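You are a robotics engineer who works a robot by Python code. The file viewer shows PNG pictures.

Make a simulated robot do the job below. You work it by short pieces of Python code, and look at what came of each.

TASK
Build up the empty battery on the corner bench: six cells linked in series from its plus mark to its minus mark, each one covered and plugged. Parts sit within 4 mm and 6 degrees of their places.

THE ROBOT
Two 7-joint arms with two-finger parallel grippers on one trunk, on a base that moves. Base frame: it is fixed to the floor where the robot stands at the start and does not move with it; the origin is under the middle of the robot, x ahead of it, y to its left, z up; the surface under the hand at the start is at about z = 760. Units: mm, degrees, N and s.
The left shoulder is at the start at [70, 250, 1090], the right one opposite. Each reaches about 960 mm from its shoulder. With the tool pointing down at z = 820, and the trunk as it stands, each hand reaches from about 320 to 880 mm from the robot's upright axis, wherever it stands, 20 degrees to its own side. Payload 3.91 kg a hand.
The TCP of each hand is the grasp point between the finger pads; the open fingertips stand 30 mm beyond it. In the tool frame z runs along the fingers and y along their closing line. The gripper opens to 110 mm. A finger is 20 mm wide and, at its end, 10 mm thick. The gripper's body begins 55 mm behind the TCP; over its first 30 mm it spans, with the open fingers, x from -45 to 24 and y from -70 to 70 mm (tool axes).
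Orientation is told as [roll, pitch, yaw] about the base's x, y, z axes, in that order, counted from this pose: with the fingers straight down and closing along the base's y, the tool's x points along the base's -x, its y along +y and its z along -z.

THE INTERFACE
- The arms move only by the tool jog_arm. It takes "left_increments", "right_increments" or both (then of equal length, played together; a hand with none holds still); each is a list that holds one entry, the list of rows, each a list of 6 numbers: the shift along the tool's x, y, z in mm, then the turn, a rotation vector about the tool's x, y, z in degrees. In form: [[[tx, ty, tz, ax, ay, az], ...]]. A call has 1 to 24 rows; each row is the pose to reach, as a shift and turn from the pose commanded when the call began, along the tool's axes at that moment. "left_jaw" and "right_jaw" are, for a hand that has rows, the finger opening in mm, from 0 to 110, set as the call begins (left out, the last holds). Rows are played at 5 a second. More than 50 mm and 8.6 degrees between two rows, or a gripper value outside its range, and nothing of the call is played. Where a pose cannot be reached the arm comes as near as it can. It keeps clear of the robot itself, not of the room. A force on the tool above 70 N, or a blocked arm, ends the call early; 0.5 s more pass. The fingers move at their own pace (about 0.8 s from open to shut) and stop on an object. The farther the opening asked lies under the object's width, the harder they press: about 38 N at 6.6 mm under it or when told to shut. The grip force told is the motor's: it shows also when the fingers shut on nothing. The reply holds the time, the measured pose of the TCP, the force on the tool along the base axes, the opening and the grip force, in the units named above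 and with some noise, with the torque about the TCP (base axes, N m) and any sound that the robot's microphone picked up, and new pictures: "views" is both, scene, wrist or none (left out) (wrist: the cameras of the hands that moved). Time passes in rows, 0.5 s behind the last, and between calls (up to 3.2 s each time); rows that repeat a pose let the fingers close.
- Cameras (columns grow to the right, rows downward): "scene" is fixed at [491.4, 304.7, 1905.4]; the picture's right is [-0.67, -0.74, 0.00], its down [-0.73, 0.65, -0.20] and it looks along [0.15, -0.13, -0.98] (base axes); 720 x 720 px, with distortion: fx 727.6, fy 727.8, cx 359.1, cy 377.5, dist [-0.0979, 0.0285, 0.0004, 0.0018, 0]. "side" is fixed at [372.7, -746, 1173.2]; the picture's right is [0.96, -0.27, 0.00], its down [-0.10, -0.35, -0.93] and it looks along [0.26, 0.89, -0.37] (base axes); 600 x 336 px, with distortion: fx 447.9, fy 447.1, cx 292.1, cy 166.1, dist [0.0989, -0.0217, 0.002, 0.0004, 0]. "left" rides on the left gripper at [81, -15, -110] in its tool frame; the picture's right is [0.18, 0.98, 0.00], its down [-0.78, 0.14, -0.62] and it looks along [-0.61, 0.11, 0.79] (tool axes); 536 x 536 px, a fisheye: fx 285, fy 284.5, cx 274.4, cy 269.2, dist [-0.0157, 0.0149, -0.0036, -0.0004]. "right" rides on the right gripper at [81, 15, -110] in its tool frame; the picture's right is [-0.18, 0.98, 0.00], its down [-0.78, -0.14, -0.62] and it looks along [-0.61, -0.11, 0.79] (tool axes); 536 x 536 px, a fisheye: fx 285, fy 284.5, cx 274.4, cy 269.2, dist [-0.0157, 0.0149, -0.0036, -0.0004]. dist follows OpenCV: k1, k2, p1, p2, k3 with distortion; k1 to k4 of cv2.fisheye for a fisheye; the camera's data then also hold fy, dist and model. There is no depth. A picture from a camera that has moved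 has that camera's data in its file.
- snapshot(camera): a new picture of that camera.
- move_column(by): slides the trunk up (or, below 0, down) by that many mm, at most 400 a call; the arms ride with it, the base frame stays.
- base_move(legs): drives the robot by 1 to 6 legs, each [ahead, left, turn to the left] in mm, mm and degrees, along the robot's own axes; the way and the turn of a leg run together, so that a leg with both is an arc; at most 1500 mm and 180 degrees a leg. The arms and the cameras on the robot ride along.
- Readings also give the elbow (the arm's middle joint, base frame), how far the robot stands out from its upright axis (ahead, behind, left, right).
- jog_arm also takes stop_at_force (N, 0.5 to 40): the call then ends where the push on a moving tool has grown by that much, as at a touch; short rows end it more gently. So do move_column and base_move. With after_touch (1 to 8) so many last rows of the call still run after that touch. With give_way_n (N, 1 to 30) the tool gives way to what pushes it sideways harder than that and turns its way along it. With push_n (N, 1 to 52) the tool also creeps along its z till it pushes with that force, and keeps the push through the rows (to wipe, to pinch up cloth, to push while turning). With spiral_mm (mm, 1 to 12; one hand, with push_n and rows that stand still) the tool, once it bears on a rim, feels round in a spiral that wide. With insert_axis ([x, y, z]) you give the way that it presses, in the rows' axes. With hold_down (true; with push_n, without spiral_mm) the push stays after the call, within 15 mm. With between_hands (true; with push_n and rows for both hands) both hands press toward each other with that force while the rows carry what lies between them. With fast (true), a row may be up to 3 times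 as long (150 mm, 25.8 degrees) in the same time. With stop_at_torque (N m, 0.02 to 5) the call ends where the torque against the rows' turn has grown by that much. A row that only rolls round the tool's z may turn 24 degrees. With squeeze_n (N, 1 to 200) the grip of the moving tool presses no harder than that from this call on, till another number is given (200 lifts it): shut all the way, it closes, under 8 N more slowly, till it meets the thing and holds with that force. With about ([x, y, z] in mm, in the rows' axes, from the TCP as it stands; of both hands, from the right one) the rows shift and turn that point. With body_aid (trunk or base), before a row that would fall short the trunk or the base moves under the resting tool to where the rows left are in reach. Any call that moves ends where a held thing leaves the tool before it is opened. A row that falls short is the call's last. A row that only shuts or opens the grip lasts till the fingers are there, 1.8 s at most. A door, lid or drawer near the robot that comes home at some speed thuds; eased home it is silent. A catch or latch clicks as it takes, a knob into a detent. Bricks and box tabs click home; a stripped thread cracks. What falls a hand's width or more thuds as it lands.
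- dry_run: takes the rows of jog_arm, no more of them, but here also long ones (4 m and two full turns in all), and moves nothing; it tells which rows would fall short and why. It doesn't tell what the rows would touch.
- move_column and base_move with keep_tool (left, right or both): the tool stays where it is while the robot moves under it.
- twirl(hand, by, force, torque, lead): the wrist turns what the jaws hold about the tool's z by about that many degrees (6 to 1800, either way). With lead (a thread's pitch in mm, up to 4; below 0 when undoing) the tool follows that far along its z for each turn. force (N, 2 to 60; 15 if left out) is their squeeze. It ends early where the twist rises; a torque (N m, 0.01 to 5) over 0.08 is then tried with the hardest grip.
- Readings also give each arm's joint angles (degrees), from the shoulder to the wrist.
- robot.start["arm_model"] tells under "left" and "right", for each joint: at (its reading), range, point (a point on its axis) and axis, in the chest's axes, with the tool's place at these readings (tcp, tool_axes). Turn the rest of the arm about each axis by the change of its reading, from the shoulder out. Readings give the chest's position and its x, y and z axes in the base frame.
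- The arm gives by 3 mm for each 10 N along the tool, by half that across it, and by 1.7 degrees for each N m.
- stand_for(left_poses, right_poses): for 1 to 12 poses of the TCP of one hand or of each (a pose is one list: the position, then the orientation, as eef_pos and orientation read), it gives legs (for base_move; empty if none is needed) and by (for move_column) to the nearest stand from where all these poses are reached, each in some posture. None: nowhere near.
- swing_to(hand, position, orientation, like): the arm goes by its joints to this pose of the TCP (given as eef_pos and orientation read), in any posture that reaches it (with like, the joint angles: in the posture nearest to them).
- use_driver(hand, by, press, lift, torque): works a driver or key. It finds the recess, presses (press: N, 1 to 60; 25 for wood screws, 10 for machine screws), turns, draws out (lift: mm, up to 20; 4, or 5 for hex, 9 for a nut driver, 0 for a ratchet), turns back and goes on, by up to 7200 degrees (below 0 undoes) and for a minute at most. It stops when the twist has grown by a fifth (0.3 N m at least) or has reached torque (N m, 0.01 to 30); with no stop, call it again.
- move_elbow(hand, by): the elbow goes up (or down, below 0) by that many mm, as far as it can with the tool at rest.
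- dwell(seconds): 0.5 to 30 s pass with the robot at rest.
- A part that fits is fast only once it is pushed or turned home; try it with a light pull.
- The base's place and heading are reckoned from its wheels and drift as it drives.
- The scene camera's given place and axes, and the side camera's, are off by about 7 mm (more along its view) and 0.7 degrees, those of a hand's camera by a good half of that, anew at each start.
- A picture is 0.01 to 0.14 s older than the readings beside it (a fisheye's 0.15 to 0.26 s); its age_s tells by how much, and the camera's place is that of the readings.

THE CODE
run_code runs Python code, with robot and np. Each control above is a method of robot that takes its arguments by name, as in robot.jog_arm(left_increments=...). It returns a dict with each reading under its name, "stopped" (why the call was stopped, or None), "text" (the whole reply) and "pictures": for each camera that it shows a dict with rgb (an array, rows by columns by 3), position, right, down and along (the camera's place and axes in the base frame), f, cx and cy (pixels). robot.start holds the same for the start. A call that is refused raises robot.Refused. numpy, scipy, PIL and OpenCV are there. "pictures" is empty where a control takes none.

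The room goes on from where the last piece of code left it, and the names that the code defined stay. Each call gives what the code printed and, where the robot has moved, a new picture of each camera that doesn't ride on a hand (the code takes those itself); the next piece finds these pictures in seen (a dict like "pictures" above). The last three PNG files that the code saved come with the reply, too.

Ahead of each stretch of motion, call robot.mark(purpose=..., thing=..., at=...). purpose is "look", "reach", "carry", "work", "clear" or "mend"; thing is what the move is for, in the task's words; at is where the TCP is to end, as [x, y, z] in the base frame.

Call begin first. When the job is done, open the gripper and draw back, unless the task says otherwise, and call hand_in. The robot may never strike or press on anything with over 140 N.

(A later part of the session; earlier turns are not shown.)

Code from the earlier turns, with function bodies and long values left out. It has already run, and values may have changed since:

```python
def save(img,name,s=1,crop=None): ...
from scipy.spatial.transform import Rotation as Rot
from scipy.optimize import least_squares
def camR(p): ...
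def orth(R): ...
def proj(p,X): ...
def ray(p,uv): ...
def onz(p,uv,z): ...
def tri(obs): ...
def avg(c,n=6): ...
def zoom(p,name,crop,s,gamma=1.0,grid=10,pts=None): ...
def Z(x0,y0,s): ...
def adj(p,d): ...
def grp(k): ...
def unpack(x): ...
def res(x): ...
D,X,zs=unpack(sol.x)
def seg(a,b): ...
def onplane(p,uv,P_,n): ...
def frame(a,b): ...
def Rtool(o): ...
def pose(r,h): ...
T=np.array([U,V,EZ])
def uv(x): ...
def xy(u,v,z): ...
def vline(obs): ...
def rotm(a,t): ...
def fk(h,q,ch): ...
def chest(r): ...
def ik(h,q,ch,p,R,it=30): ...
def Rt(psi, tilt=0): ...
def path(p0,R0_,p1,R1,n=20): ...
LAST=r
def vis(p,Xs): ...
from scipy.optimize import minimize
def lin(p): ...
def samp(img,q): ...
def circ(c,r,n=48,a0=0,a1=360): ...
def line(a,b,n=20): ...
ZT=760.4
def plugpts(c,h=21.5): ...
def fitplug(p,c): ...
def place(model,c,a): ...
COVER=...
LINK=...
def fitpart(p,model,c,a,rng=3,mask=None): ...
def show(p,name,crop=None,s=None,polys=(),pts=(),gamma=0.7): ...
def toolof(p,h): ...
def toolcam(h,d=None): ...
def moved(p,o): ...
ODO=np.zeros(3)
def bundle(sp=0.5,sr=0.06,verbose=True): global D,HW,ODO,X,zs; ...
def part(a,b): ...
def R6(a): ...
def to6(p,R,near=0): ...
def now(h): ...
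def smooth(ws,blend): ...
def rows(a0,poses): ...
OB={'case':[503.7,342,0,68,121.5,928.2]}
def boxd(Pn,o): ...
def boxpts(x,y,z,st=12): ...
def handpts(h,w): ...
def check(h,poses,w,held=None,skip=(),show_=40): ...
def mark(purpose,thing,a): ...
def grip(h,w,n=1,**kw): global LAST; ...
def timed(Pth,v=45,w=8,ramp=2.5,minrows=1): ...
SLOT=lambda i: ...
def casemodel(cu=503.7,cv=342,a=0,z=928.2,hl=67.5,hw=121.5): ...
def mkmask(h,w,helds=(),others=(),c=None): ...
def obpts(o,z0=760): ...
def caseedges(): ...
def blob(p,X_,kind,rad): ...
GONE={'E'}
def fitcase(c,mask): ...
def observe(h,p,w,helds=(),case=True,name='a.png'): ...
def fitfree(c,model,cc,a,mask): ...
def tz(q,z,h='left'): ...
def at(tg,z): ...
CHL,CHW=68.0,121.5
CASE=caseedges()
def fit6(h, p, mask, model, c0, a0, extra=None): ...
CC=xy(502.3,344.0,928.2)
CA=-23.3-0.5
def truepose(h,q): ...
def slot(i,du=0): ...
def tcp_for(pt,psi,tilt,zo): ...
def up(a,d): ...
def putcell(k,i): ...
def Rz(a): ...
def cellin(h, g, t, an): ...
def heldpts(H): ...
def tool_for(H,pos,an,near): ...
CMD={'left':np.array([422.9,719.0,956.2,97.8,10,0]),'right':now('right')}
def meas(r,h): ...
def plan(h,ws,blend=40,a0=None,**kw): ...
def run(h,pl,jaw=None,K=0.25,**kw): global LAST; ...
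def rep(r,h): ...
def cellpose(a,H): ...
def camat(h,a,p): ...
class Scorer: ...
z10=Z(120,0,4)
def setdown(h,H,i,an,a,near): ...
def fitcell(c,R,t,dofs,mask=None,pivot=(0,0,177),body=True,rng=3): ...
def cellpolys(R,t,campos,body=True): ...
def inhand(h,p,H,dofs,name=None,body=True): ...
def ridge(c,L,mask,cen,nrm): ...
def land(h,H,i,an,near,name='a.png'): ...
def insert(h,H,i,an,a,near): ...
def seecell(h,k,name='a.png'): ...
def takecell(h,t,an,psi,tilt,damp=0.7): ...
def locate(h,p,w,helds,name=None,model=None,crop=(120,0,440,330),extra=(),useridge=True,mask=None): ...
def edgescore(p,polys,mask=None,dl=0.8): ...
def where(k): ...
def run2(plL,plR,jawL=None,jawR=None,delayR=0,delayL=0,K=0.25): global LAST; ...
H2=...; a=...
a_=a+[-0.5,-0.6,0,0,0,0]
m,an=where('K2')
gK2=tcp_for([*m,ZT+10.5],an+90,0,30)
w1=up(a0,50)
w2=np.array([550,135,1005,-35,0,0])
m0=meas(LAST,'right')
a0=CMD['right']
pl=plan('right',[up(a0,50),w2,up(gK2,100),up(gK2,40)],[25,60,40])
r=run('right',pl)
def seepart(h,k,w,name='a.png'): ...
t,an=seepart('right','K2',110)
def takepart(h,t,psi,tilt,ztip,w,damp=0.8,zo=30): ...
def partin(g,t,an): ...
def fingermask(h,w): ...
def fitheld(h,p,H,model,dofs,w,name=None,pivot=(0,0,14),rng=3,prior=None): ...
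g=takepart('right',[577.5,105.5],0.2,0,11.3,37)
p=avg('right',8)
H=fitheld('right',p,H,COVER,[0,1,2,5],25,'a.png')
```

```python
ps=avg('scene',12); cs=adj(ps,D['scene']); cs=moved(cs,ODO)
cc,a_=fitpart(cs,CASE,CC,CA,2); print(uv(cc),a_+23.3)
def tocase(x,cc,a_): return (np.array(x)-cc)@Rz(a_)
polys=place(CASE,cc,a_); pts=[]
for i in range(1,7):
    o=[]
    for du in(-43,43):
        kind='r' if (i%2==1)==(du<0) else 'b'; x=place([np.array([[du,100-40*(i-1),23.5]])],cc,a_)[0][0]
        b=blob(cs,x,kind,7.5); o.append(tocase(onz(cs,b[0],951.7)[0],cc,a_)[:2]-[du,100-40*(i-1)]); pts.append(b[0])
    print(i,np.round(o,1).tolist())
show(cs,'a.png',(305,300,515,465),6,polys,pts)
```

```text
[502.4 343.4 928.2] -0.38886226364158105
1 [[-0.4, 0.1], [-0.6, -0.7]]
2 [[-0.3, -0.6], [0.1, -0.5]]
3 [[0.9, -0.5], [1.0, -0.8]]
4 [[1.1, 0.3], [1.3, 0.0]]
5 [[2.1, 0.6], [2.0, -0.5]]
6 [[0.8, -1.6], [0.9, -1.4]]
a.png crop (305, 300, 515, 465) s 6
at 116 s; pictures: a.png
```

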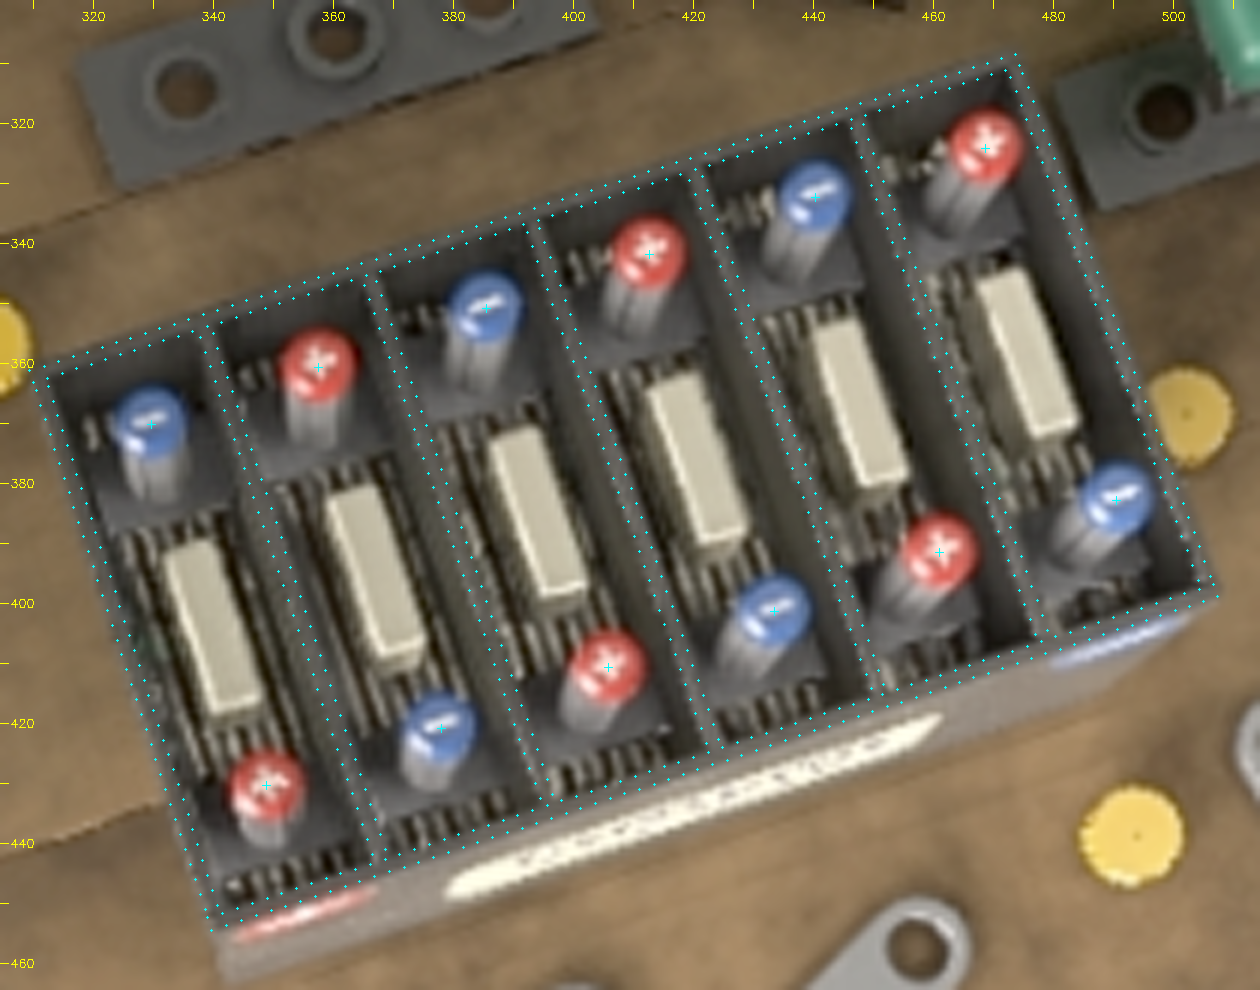

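```python
POFF={1:(-0.5,-0.5),2:(0,-0.8),3:(0.9,-0.8),4:(1.3,0.1),5:(2.1,0.2),6:(0.7,-1.0)}
def coverpts(H): return [H[1]+boxpts((-69,69),(-20,20),(0,10),10)@H[0].T,H[1]+boxpts((-13,13),(-13,13),(10,20))@H[0].T]
def covertarget(H,i,z,near,k=0.55,off=(0,0)):
    s=slot(i); pos=[s[0]+k*POFF[i][0]+off[0],s[1]+k*POFF[i][1]+off[1],z]
    c_=[tool_for(H,pos,an,near) for an in(-0.5,179.5)]; return min(c_,key=lambda a:abs(a[3]-near))
def partpose(a,H):
    R=R6(a)@H[0]; t=xy(*a[:3])+R6(a)@H[1]; Rb=T@R
    print('part at',uv(t).round(2).tolist(),'ang %.2f'%np.degrees(np.arctan2(Rb[1,0],Rb[0,0])),'up',np.degrees(Rb[:2,2]).round(2).tolist()); return uv(t)
def postcaps(ids):
    L=[]
    for i in ids:
        for du in(-43,43): s=slot(i,du); L.append(circ(xy(s[0]+POFF[i][0],s[1]+POFF[i][1],951),7.4,25)[:-1])
    return L
pre=covertarget(H,6,963,-90); a0=CMD['right']; w1=up(a0,100); w1[3]=-15; w2=np.array([545,130,pre[2]+20,-60,0,0])
pl=plan('right',[w1,w2,up(pre,20),pre],[50,50,18])
b=check('right',pl[1],25,np.concatenate(coverpts(H)))
if min(d for k,d in b.items() if k[1]!='table')>6:
    GONE.add('K2'); mark('carry','cover',up(pre,-39)); r=run('right',pl)
    p=avg('right',8); H=fitheld('right',p,H,COVER,[0,1,2,3,5],25,'a.png',prior=[0,0,1,1,1,0]); a,q=locate('right',p,25,coverpts(H),'b.png'); partpose(a,H); print(slot(6))
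```

```text
right 16 rows; ik err 0.0 q end [ 92.  -8. -94.  83. -88.  86.   1.] j6 max 87 j7 -101..1 elbow [ 488. -127. 1220.]
  near: {'held/Ap': 8, 'held/table': 10, 'held/Cp': 15, 'fing/Ap': 18, 'fing/table': 20, 'fing/Cp': 30, 'held/case': 35}
right t 119.0 | at [503.4, 240.9, 1002.5, -90.0, 0.0, -0.1] | F [-0.3 -1.1 -0.6] open 24.9 grip 38.3 elbow [ 487. -130. 1221.] q [93, -8, -95, 84, -87, 85, 2]
    miss [1.0, -0.6, -0.1, 0.2, 0.0, 0.0]
held {0: 0.05, 1: 0.08, 2: 0.0, 3: -0.06, 5: 0.06} origin in tool [1.32, -0.29, 39.42]
a.png crop (133, 173, 398, 291) s 4
true [502.57, 244.41, 1002.16, -90.19, 0.03, -0.01] vs cmd [0.3, 2.5, -0.2, -0.0, 0.0, -0.0] scores [(-244, [-0.1, 2.7, -0.2]), (-234, [0.3, -1.1, 0.2]), (-212, [-3.3, 3.1, 0.9])]
b.png crop (120, 0, 440, 330) s 4
part at [502.29, 245.72, 962.74] ang 179.58 up [-0.01, -0.03]
[501.4 244.  928.2]
at 119 s; pictures: scene, side, a.png, b.png
```

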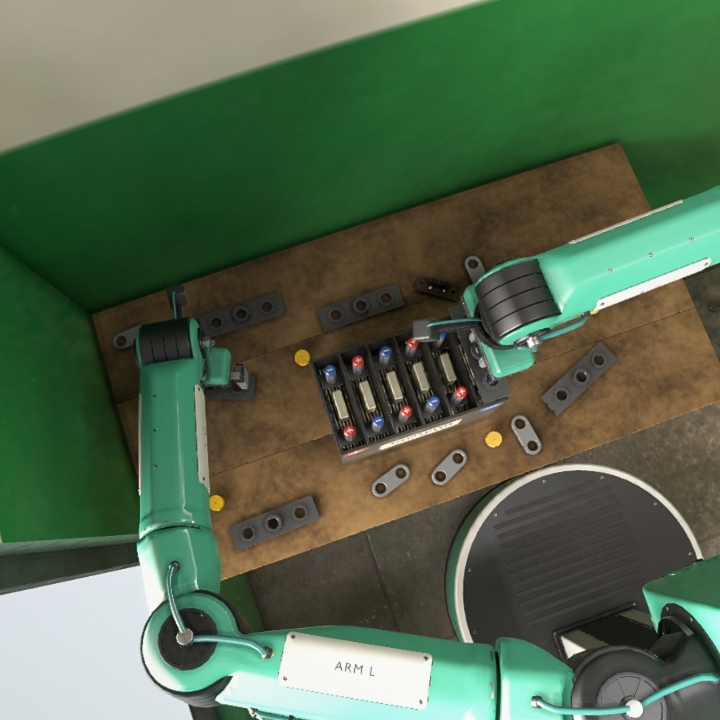

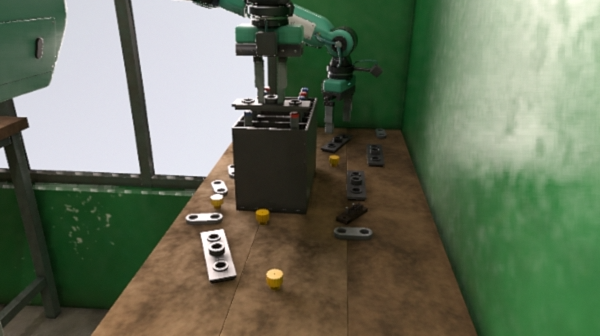

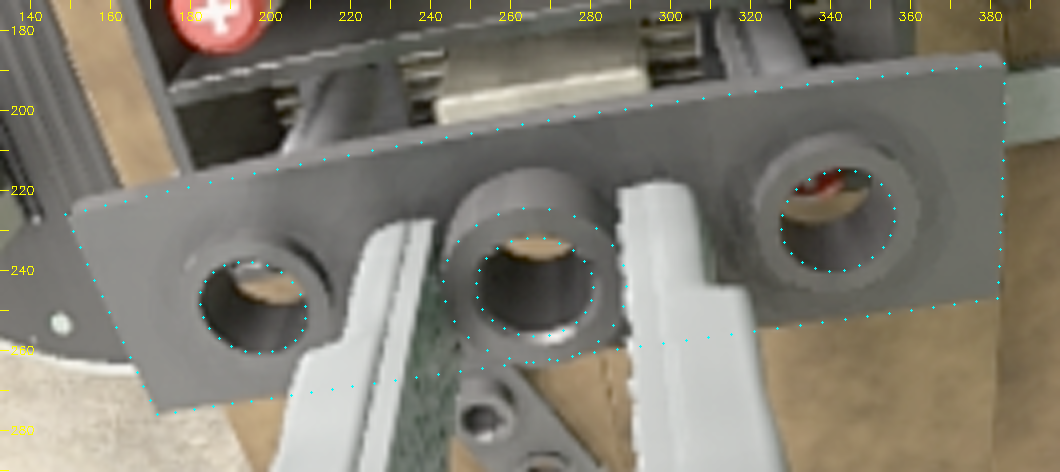

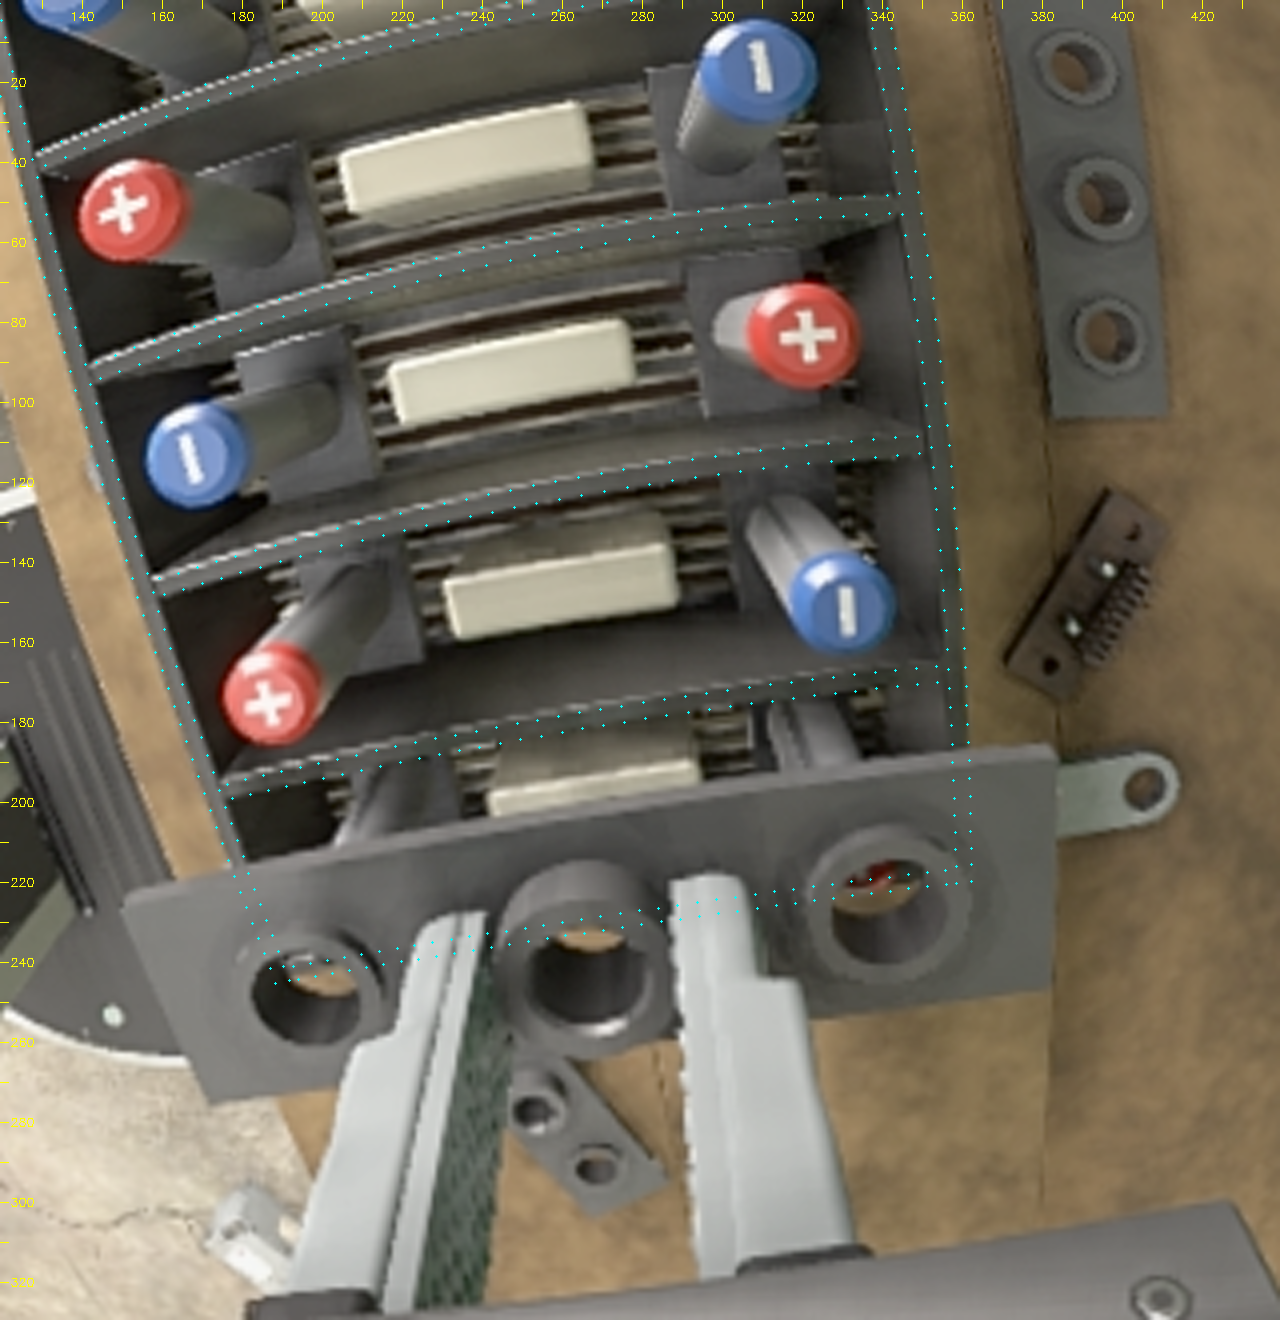

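```python
def postpos(i,du,z=954.3): s=slot(i,du); return np.array([s[0]+POFF[i][0],s[1]+POFF[i][1],z])
mk={(5,-43):(269,704),(5,43):(848,610),(4,-43):(190,458),(4,43):(808,336),(3,-43):(125,209),(3,43):(762,66)}
for k,u_ in mk.items(): print(k,(uv(onz(q,z10(*u_),954.3)[0])-postpos(*k)).round(1))
def bymarks(h,p,a,mk,conv):
    f=lambda x:np.r_[np.concatenate([proj(camat(h,a+x,p),xy(*postpos(*k)))[0]-conv(*u_) for k,u_ in mk.items()])/0.8,x[4:]/0.15,x[2]/1.5]
    s=least_squares(f,np.zeros(6)); print('marks shift',s.x.round(2).tolist(),'res',np.abs(s.fun).max().round(1)); return a+s.x
a2=bymarks('right',p,a,mk,z10); partpose(a2,H)
q2=camat('right',a2,p); show(q2,'b.png',(120,0,400,280),5,place(CASE,CC,CA)+postcaps([3,4,5,6]))
```

```text
(5, -43) [0.4 1.1 0. ]
(5, 43) [-0.5 -0.   0. ]
(4, -43) [0.3 0.5 0. ]
(4, 43) [-0.5 -0.2  0. ]
(3, -43) [0.8 0.1 0. ]
(3, 43) [-0.3 -0.5  0. ]
marks shift [0.75, -0.16, 1.35, 0.41, -0.02, 0.01] res 0.9
part at [503.02, 245.57, 964.1] ang 179.99 up [0.01, -0.05]
b.png crop (120, 0, 400, 280) s 5
at 119 s; pictures: b.png
```

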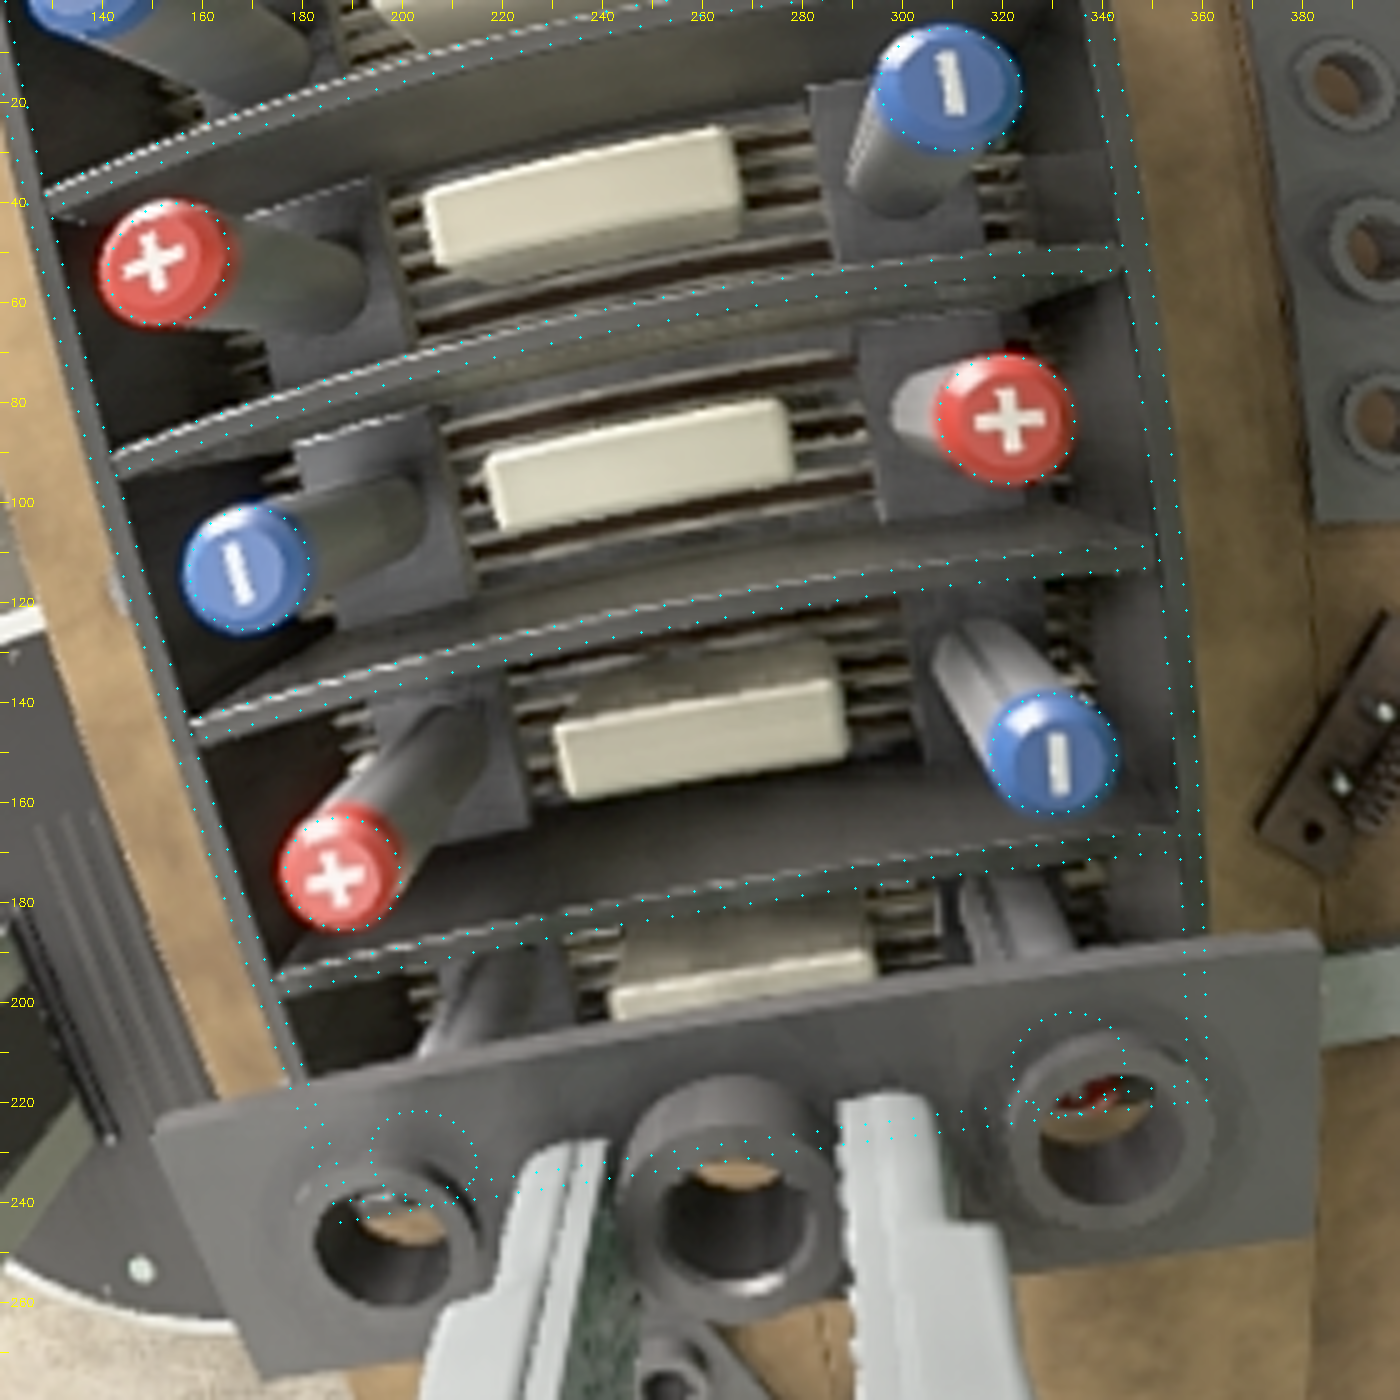

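```python
def lowercover(h,H,i,a,near,off=(0,0),zend=919.5):
    CMD[h]=a.copy(); tg=covertarget(H,i,0,near,off=off); tg[4:]=(tg[4:]+a[4:])/2
    tg[:2]+=covertarget(H,i,0,near,off=off)[:2]+uv(R6(covertarget(H,i,0,near,off=off))@H[1])[:2]-tg[:2]-uv(R6(tg)@H[1])[:2]
    r=run(h,plan(h,[up(tg,957.5),up(tg,zend)],1.5,v=4,ramp=1),K=0,stop_at_force=7)
    return r
r=lowercover('right',H,6,(a+a2)/2,-90)
p=avg('right',8); H2=fitheld('right',p,H,COVER,[0,1,2,3,5],25,None,prior=[0,0,1,1,1,0]); a,q=locate('right',p,25,coverpts(H),'b.png',extra=postcaps([3,4,5])); partpose(a,H2)
zoom(avg('side',8),'c.png',(225,85,325,140),12,0.6,5)
```

```text
right t 122.0 | at [503.1, 238.5, 966.0, -90.3, -0.0, -0.0] | F [-0.8  1.4  0.1] open 24.9 grip 38.5 elbow [ 488. -132. 1203.] q [90, -8, -97, 84, -90, 82, 2]
    ["stopped in row 12 (right hand): the force on the tool changed by as much as was asked; the commanded pose now lies on the row's line, as far along as the tool got"]
    miss [0.4, -3.1, 6.7, -0.0, 0.0, 0.0]
held {0: 0.05, 1: -0.03, 2: 0.09, 3: 0.25, 5: 0.0} origin in tool [1.29, -0.34, 39.32]
true [502.85, 242.59, 963.45, -90.28, 0.04, 0.17] vs cmd [0.8, 0.4, -2.1, -0.0, -0.0, 0.2] scores [(-178, [0.5, 2.0, -2.1]), (-154, [2.2, 1.6, 1.2]), (-152, [-1.0, 1.5, 0.8])]
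b.png crop (120, 0, 440, 330) s 4
part at [502.4, 243.85, 924.13] ang 179.49 up [0.17, 0.23]
at 122 s; pictures: scene, side, b.png, c.png
```

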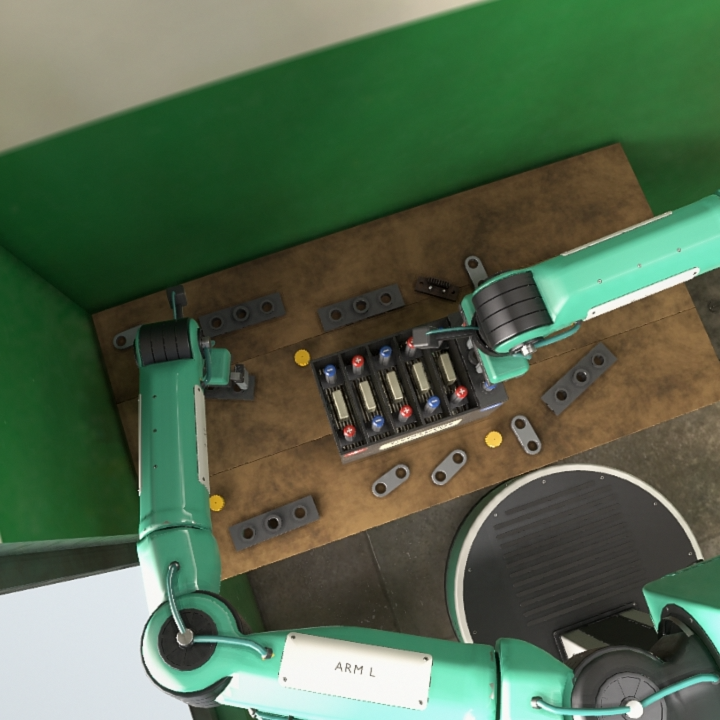

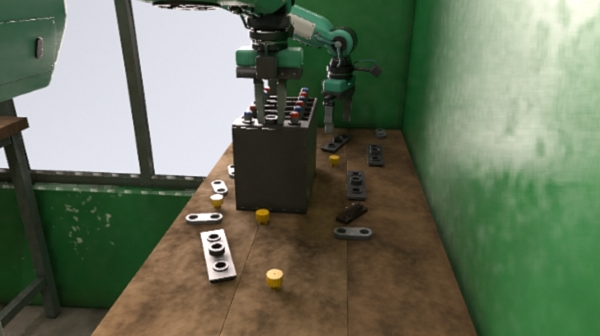

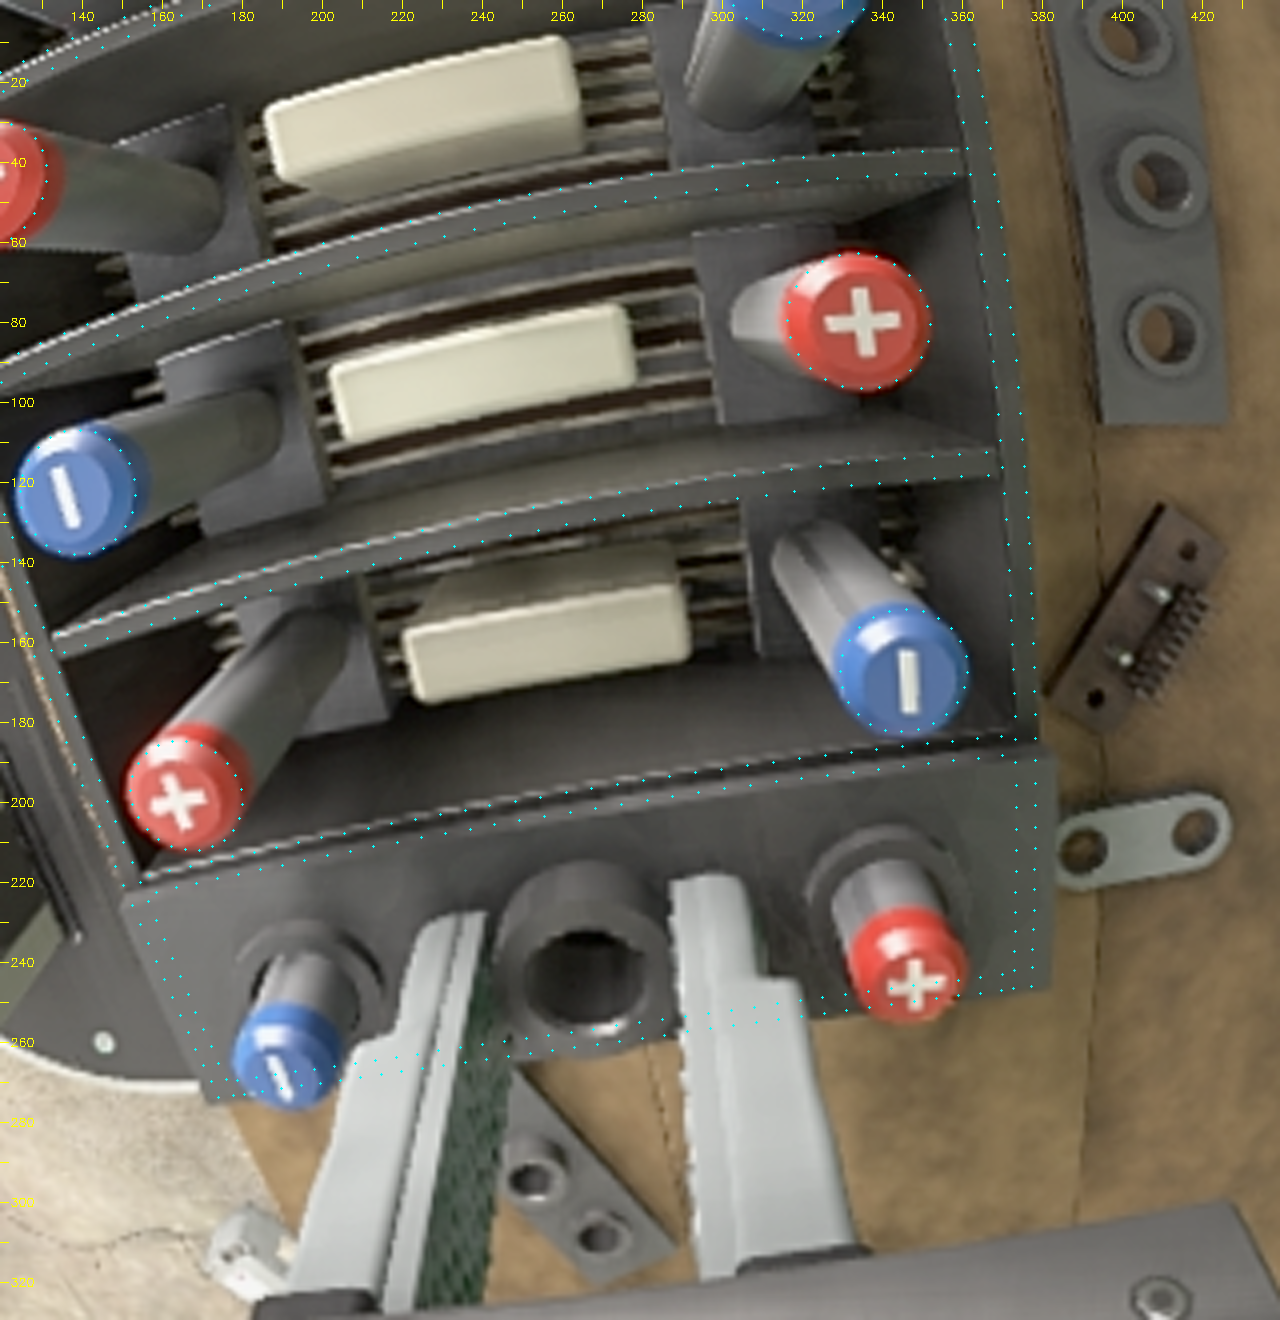

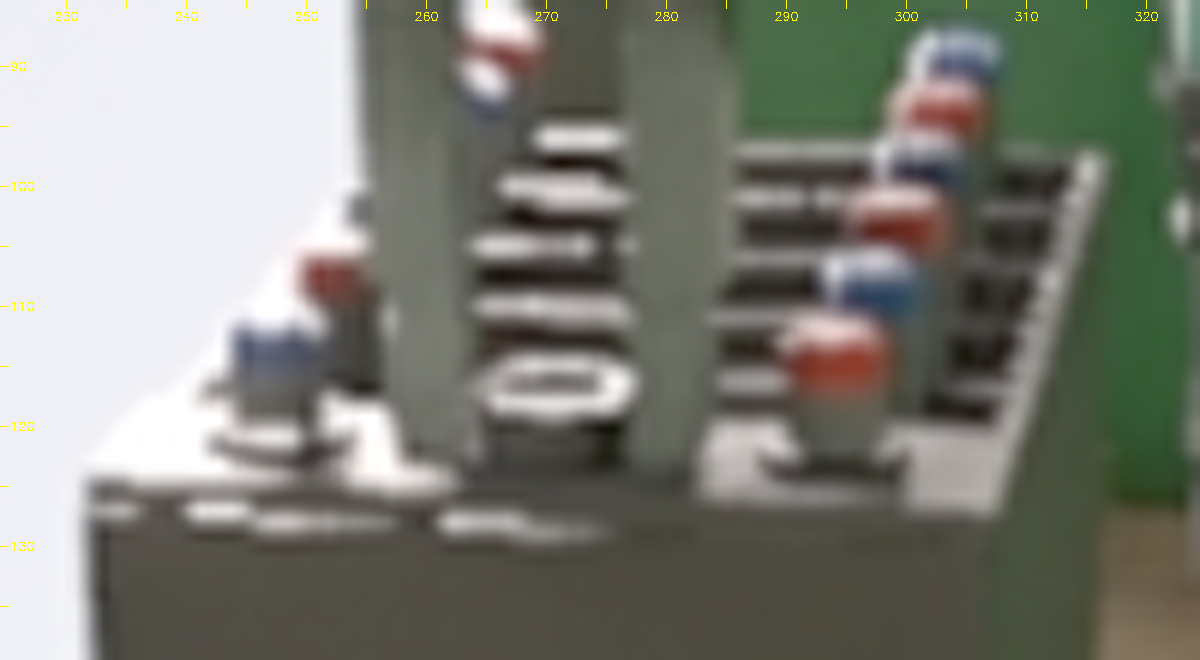

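```python
PLACED={6:(502.4,243.85,-0.5)}; OB['case'][5]=928.2
def letgo(h,w,thing):
    m0=meas(LAST,h); mark('clear',thing,up(CMD[h],50)); r=grip(h,w); CMD[h]=(m0+meas(r,h))/2
letgo('right',37,'cover')
m,an=where('K1'); gK=tcp_for([*m,ZT+12],an-90,0,30)
a0=CMD['right']; w1=up(a0,50); w2=np.array([470,130,1005,-125,0,0])
pl=plan('right',[w1,w2,up(gK,100),up(gK,35)],[25,60,40])
b=check('right',np.r_[pl[1][2:],[gK]],37)
if min(d for k,d in b.items() if k[1]!='table')>8:
    mark('reach','cover',gK); r=run('right',pl); t,an=seepart('right','K1',37)
```

```text
right t 122.5 | at [504.0, 239.5, 966.3, -90.3, 0.1, 0.1] | F [-0.1 -0.   0.9] open 37.2 grip 0.0 elbow [ 488. -132. 1203.] q [90, -8, -97, 84, -90, 83, 2]
    ['right_mean force: [-0.42, 0.13, 0.51]']
right 13 rows; ik err 0.0 q end [  78.   15. -111.  108. -110.   71.   76.] j6 max 86 j7 10..76 elbow [ 476. -288. 1118.]
  near: {'fing/table': 12, 'fing/Ap': 30}
right t 125.7 | at [441.3, 60.7, 836.8, -156.9, -0.1, 0.1] | F [ 0.5  0.  -0.1] open 37.0 grip 0.0 elbow [ 479. -293. 1138.] q [81, 15, -109, 112, -107, 73, 77]
    miss [-1.1, 1.4, -1.0, -0.1, -0.1, 0.2]
K1 at [439.97, 60.46, 760.4] ang -67.10 free [440.73, 60.66, 762.18] map [442.4  59.1] now-cmd [-0.8, 1.3, -0.4, -0.0, -0.0, 0.1]
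a.png crop (154, 156, 381, 263) s 5
at 126 s; pictures: scene, side, a.png
```

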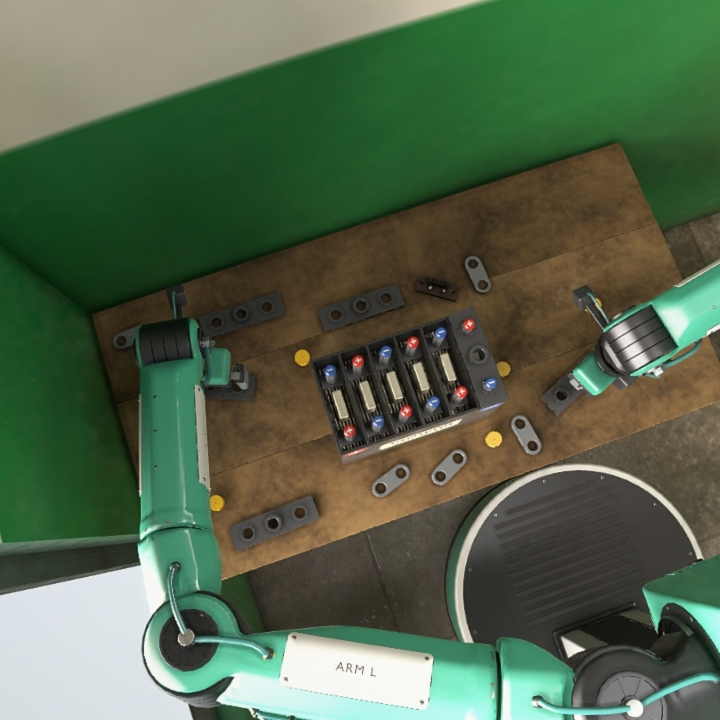

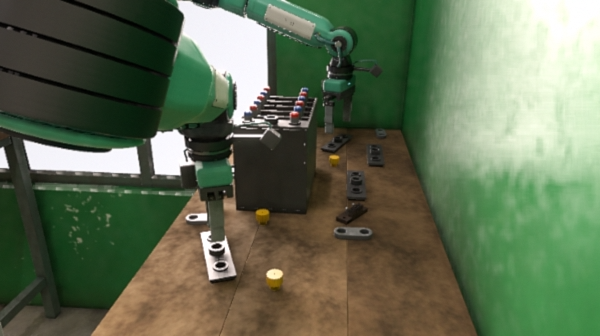

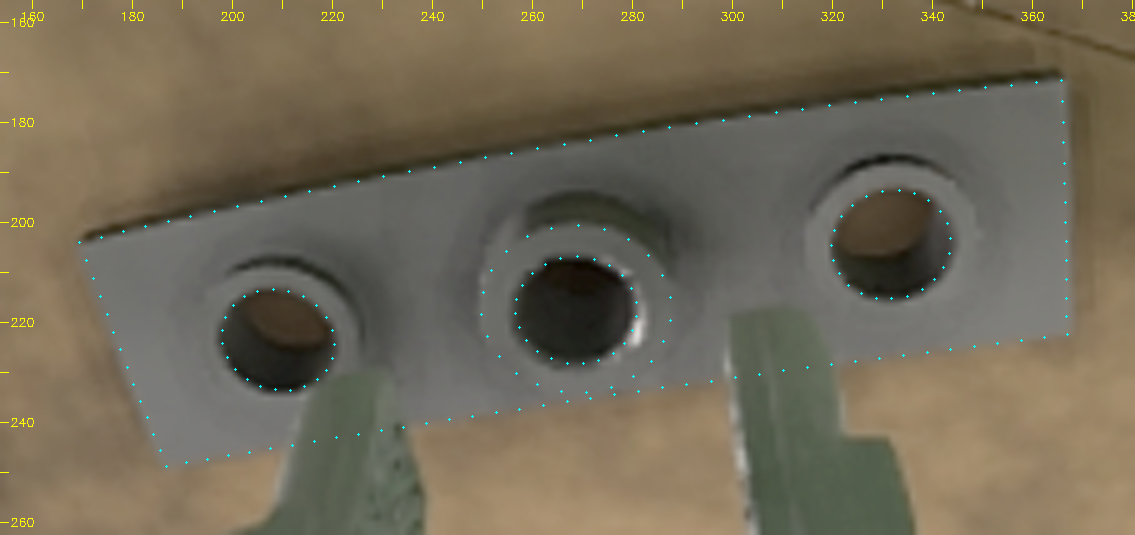

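```python
def coveredges(i):
    u_,v_,an_=PLACED[i]; R=Rz(an_-23.3); c0=xy(u_,v_,923.9)
    return [c0+m@R.T for m in COVER[6:]]
def carrycover(h,k,H,i,vias,near,blend,ids):
    pre=covertarget(H,i,963,near); pl=plan(h,vias(CMD[h],pre)+[up(pre,20),pre],blend)
    b=check(h,pl[1],25,np.concatenate(coverpts(H)))
    if min(d for k_,d in b.items() if k_[1]!='table' and k_!=('elbow','left'))<6 or not 23<LAST[h+'_opening']<27: print('NOT MOVED'); return H,None
    GONE.add(k); mark('carry','cover',up(pre,-39)); r=run(h,pl)
    p=avg(h,8); H=fitheld(h,p,H,COVER,[0,1,2,3,5],25,'a.png',prior=[0,0,1,1,1,0])
    a,q=locatecov(h,p,25,coverpts(H),ids); partpose(a,H); print(slot(i)); return H,a
def openedges():
    L=[]; op=[i for i in range(1,7) if i not in PLACED]
    for j in range(7):
        for e in(-1.5,1.5):
            if (6-j) not in PLACED and (7-j) not in PLACED: L.append(line([-63,-120+40*j+e,0],[63,-120+40*j+e,0],36))
    for i in op:
        for s in(1,-1):
            for e in(0,3): L.append(line([s*(CHL-e),100-40*(i-1)-18,0],[s*(CHL-e),100-40*(i-1)+18,0],12))
    return L
def locatecov(h,p,w,helds,ids,name='b.png'):
    c=camat(h,CMD[h],p); others=[xy(*postpos(i,du,0))+boxpts((-7,7),(-7,7),(930,946)) for i in range(1,7) for du in(-43,43)]
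    mask=mkmask(h,w,helds,[],c)
    return locate(h,p,w,helds,name,model=openedges(),extra=postcaps(ids)+postcaps(ids)+[e for i in PLACED for e in coveredges(i)],mask=mask,useridge=False)
g=takepart('right',[440.7,60.65],-157.1,0,12.3,37)
H=partin(g,[440.7,60.65],-67.1); H=fitheld('right',avg('right',8),H,COVER,[0,1,2,5],25,None)
def vias(a0,pre):
    w1=up(a0,100); w1[3]+=8; return [w1,np.array([475,130,pre[2]+20,-115,0,0])]
H,a=carrycover('right','K1',H,5,vias,-90,[50,50,18],[2,3,4])
```

```text
right t 127.1 | at [441.6, 60.4, 803.0, -156.9, -0.0, 0.2] | F [-0.2  0.1 -0.2] open 37.0 grip 0.0 elbow [ 475. -290. 1117.] q [78, 15, -111, 109, -110, 71, 76]
    miss [-0.6, 0.2, 0.3, 0.1, -0.1, 0.2]
right t 127.6 | at [441.3, 60.6, 803.0, -156.9, 0.0, 0.1] | F [-0.5 -0.1 -0.7] open 25.0 grip 38.3 elbow [ 475. -293. 1116.] q [78, 15, -111, 109, -110, 71, 76]
    ['right_mean force: [0.16, -0.17, 0.0]']
held {0: -0.13, 1: -0.29, 2: 2.06, 5: -0.19} origin in tool [-0.29, -0.13, 40.24]
right 14 rows; ik err 0.0 q end [ 93. -15. -95.  75. -86.  85.  -1.] j6 max 86 j7 -1..75 elbow [ 477.  -84. 1223.]
  near: {'held/Cp': 8, 'held/table': 11, 'held/Bp': 15, 'held/Ap': 15, 'fing/Cp': 19, 'fing/table': 21, 'fing/Bp': 29, 'fing/Ap': 29, 'held/case': 35}
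right t 130.8 | at [500.7, 285.4, 1003.4, -90.2, 0.0, -0.0] | F [-0.2 -0.4  0. ] open 25.1 grip 37.7 elbow [ 477.  -89. 1228.] q [92, -14, -95, 76, -86, 85, 0]
    miss [-1.9, 0.3, -0.7, 0.1, 0.0, -0.0]
held {0: -0.09, 1: 0.01, 2: 0.01, 3: -0.23, 5: -0.01} origin in tool [-0.34, -0.22, 40.23]
a.png crop (135, 175, 398, 292) s 4
true [503.54, 287.27, 1000.47, -90.22, -0.08, 0.25] vs cmd [1.0, 2.8, -2.6, 0.1, -0.1, 0.2] scores [(-585, [1.7, 2.7, -2.3]), (-585, [1.7, 2.7, -2.3]), (-479, [0.9, 0.9, -0.6])]
b.png crop (120, 0, 440, 330) s 4
part at [503.15, 286.99, 960.24] ang -0.42 up [0.25, 0.14]
[501.8 284.  928.2]
at 131 s; pictures: scene, side, a.png, b.png
```

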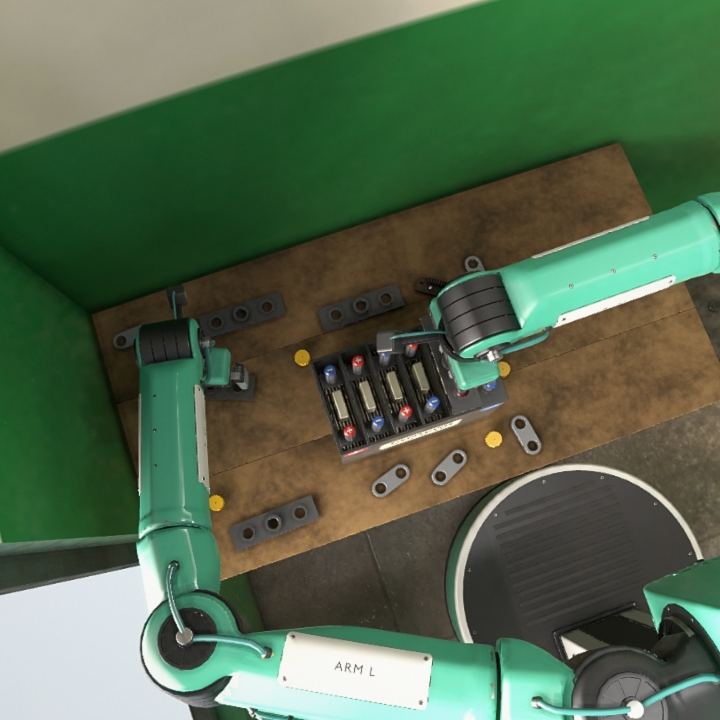

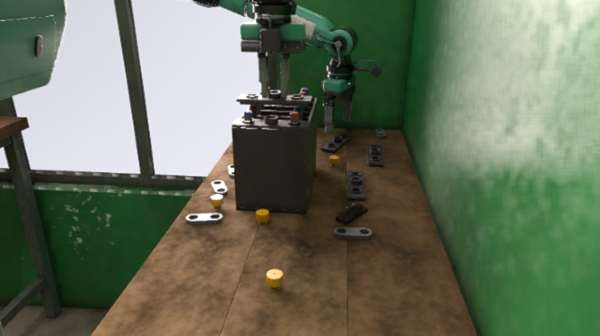

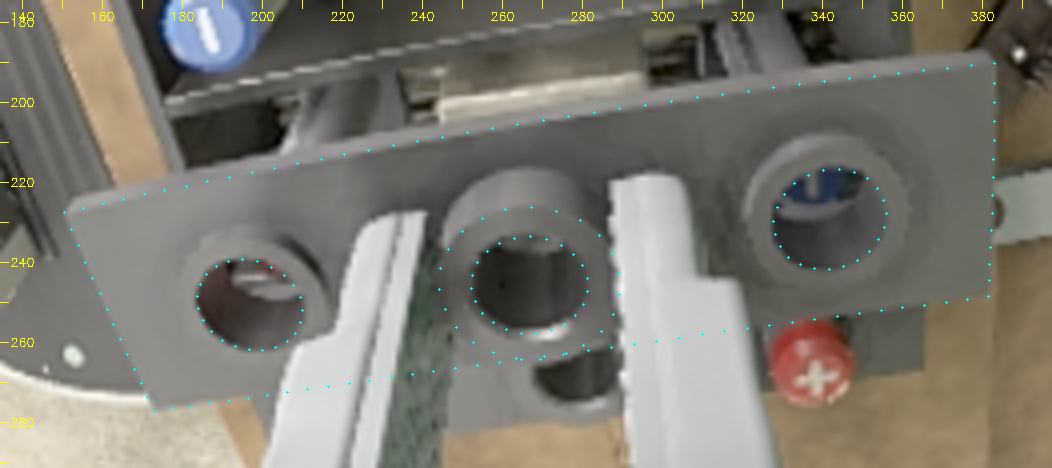

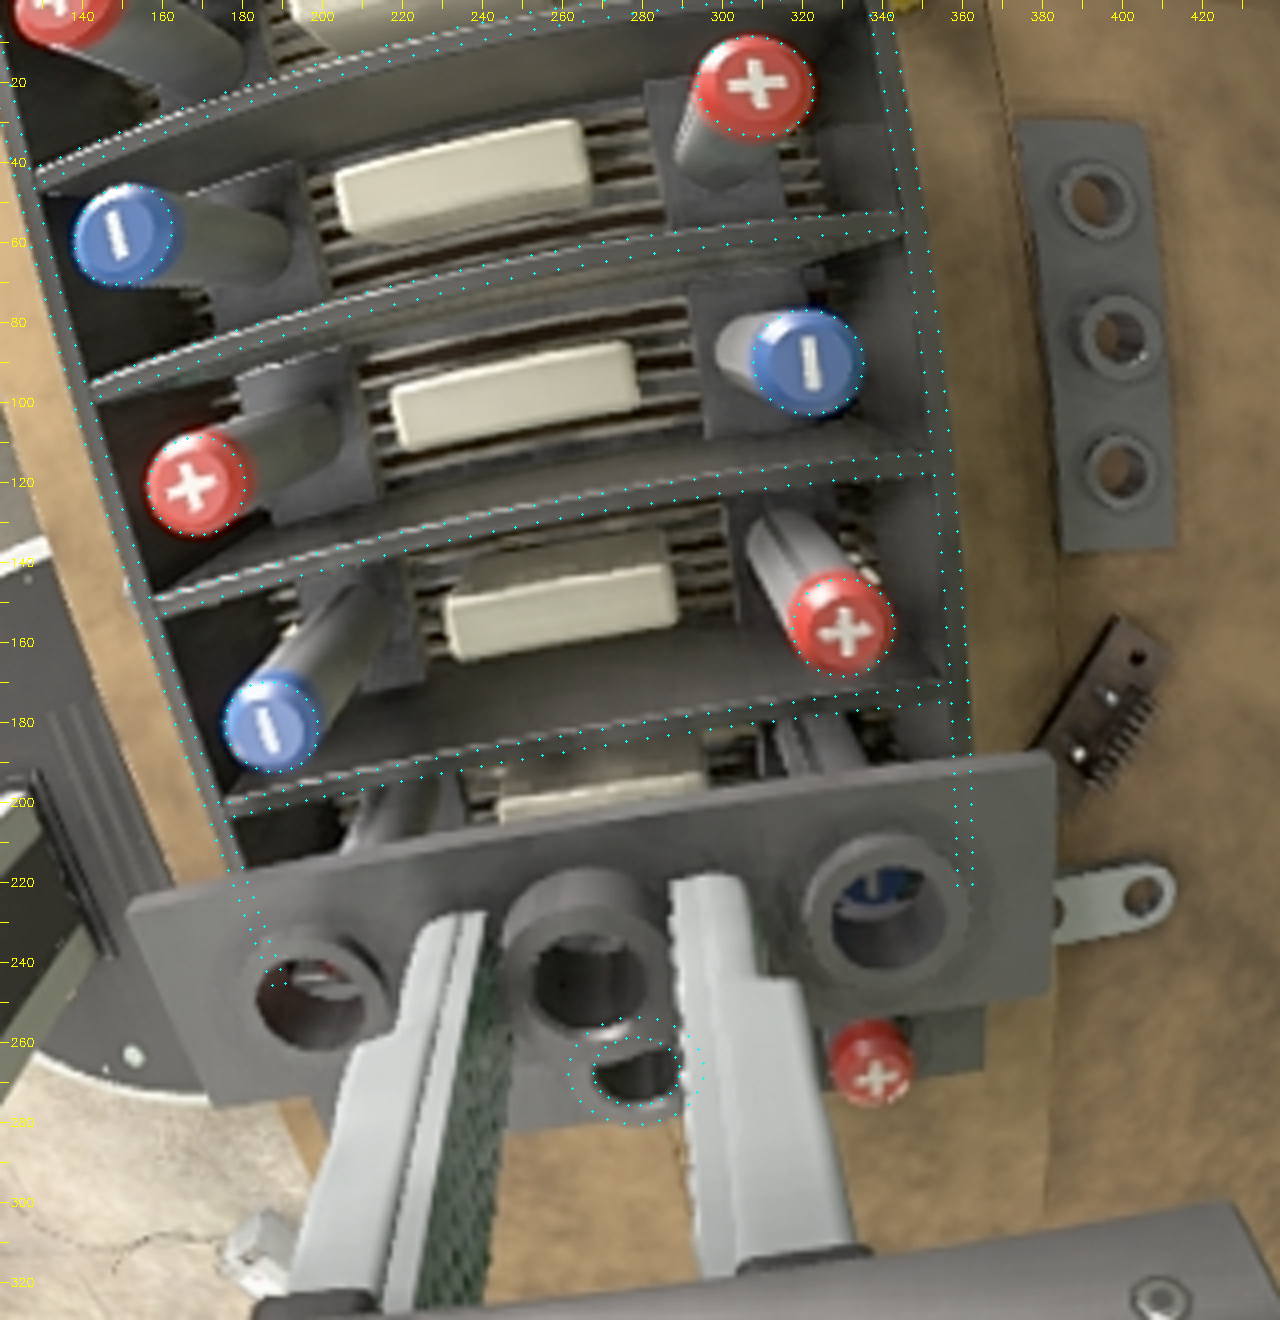

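```python
def seatcheck(h,H,ids):
    p=avg(h,8); H2=fitheld(h,p,H,COVER,[0,1,2,3,5],25,None,prior=[0,0,1,1,1,0]); a,q=locatecov(h,p,25,coverpts(H),ids); t=partpose(a,H2)
    zoom(avg('side',8),'c.png',(225,80,325,135),10,0.6,5); return t,a
r=lowercover('right',H,5,a,-90,off=(0.2,0.3))
t,a=seatcheck('right',H,[3,4])
```

```text
right t 133.7 | at [502.8, 283.3, 970.9, -90.2, 0.1, -0.5] | F [ 0.5 -1.4 -0.5] open 25.0 grip 38.1 elbow [ 481.  -89. 1208.] q [90, -14, -98, 76, -89, 82, 0]
    ["stopped in row 12 (right hand): the force on the tool changed by as much as was asked; the commanded pose now lies on the row's line, as far along as the tool got"]
    miss [-0.1, -1.8, 10.0, 0.1, 0.2, -0.6]
held {0: 0.46, 1: -0.17, 2: -0.04, 3: -0.54, 5: -0.47} origin in tool [-0.64, 0.24, 40.27]
true [504.28, 284.84, 967.48, -90.17, -0.02, -0.14] vs cmd [0.8, 0.2, -2.2, 0.1, 0.1, -0.3] scores [(-463, [0.9, 1.1, -2.2]), (-463, [0.9, 1.1, -2.2]), (-374, [0.2, 1.5, 0.3])]
b.png crop (120, 0, 440, 330) s 4
part at [504.62, 284.22, 927.21] ang -0.84 up [-0.14, 0.75]
at 134 s; pictures: scene, side, b.png, c.png
```

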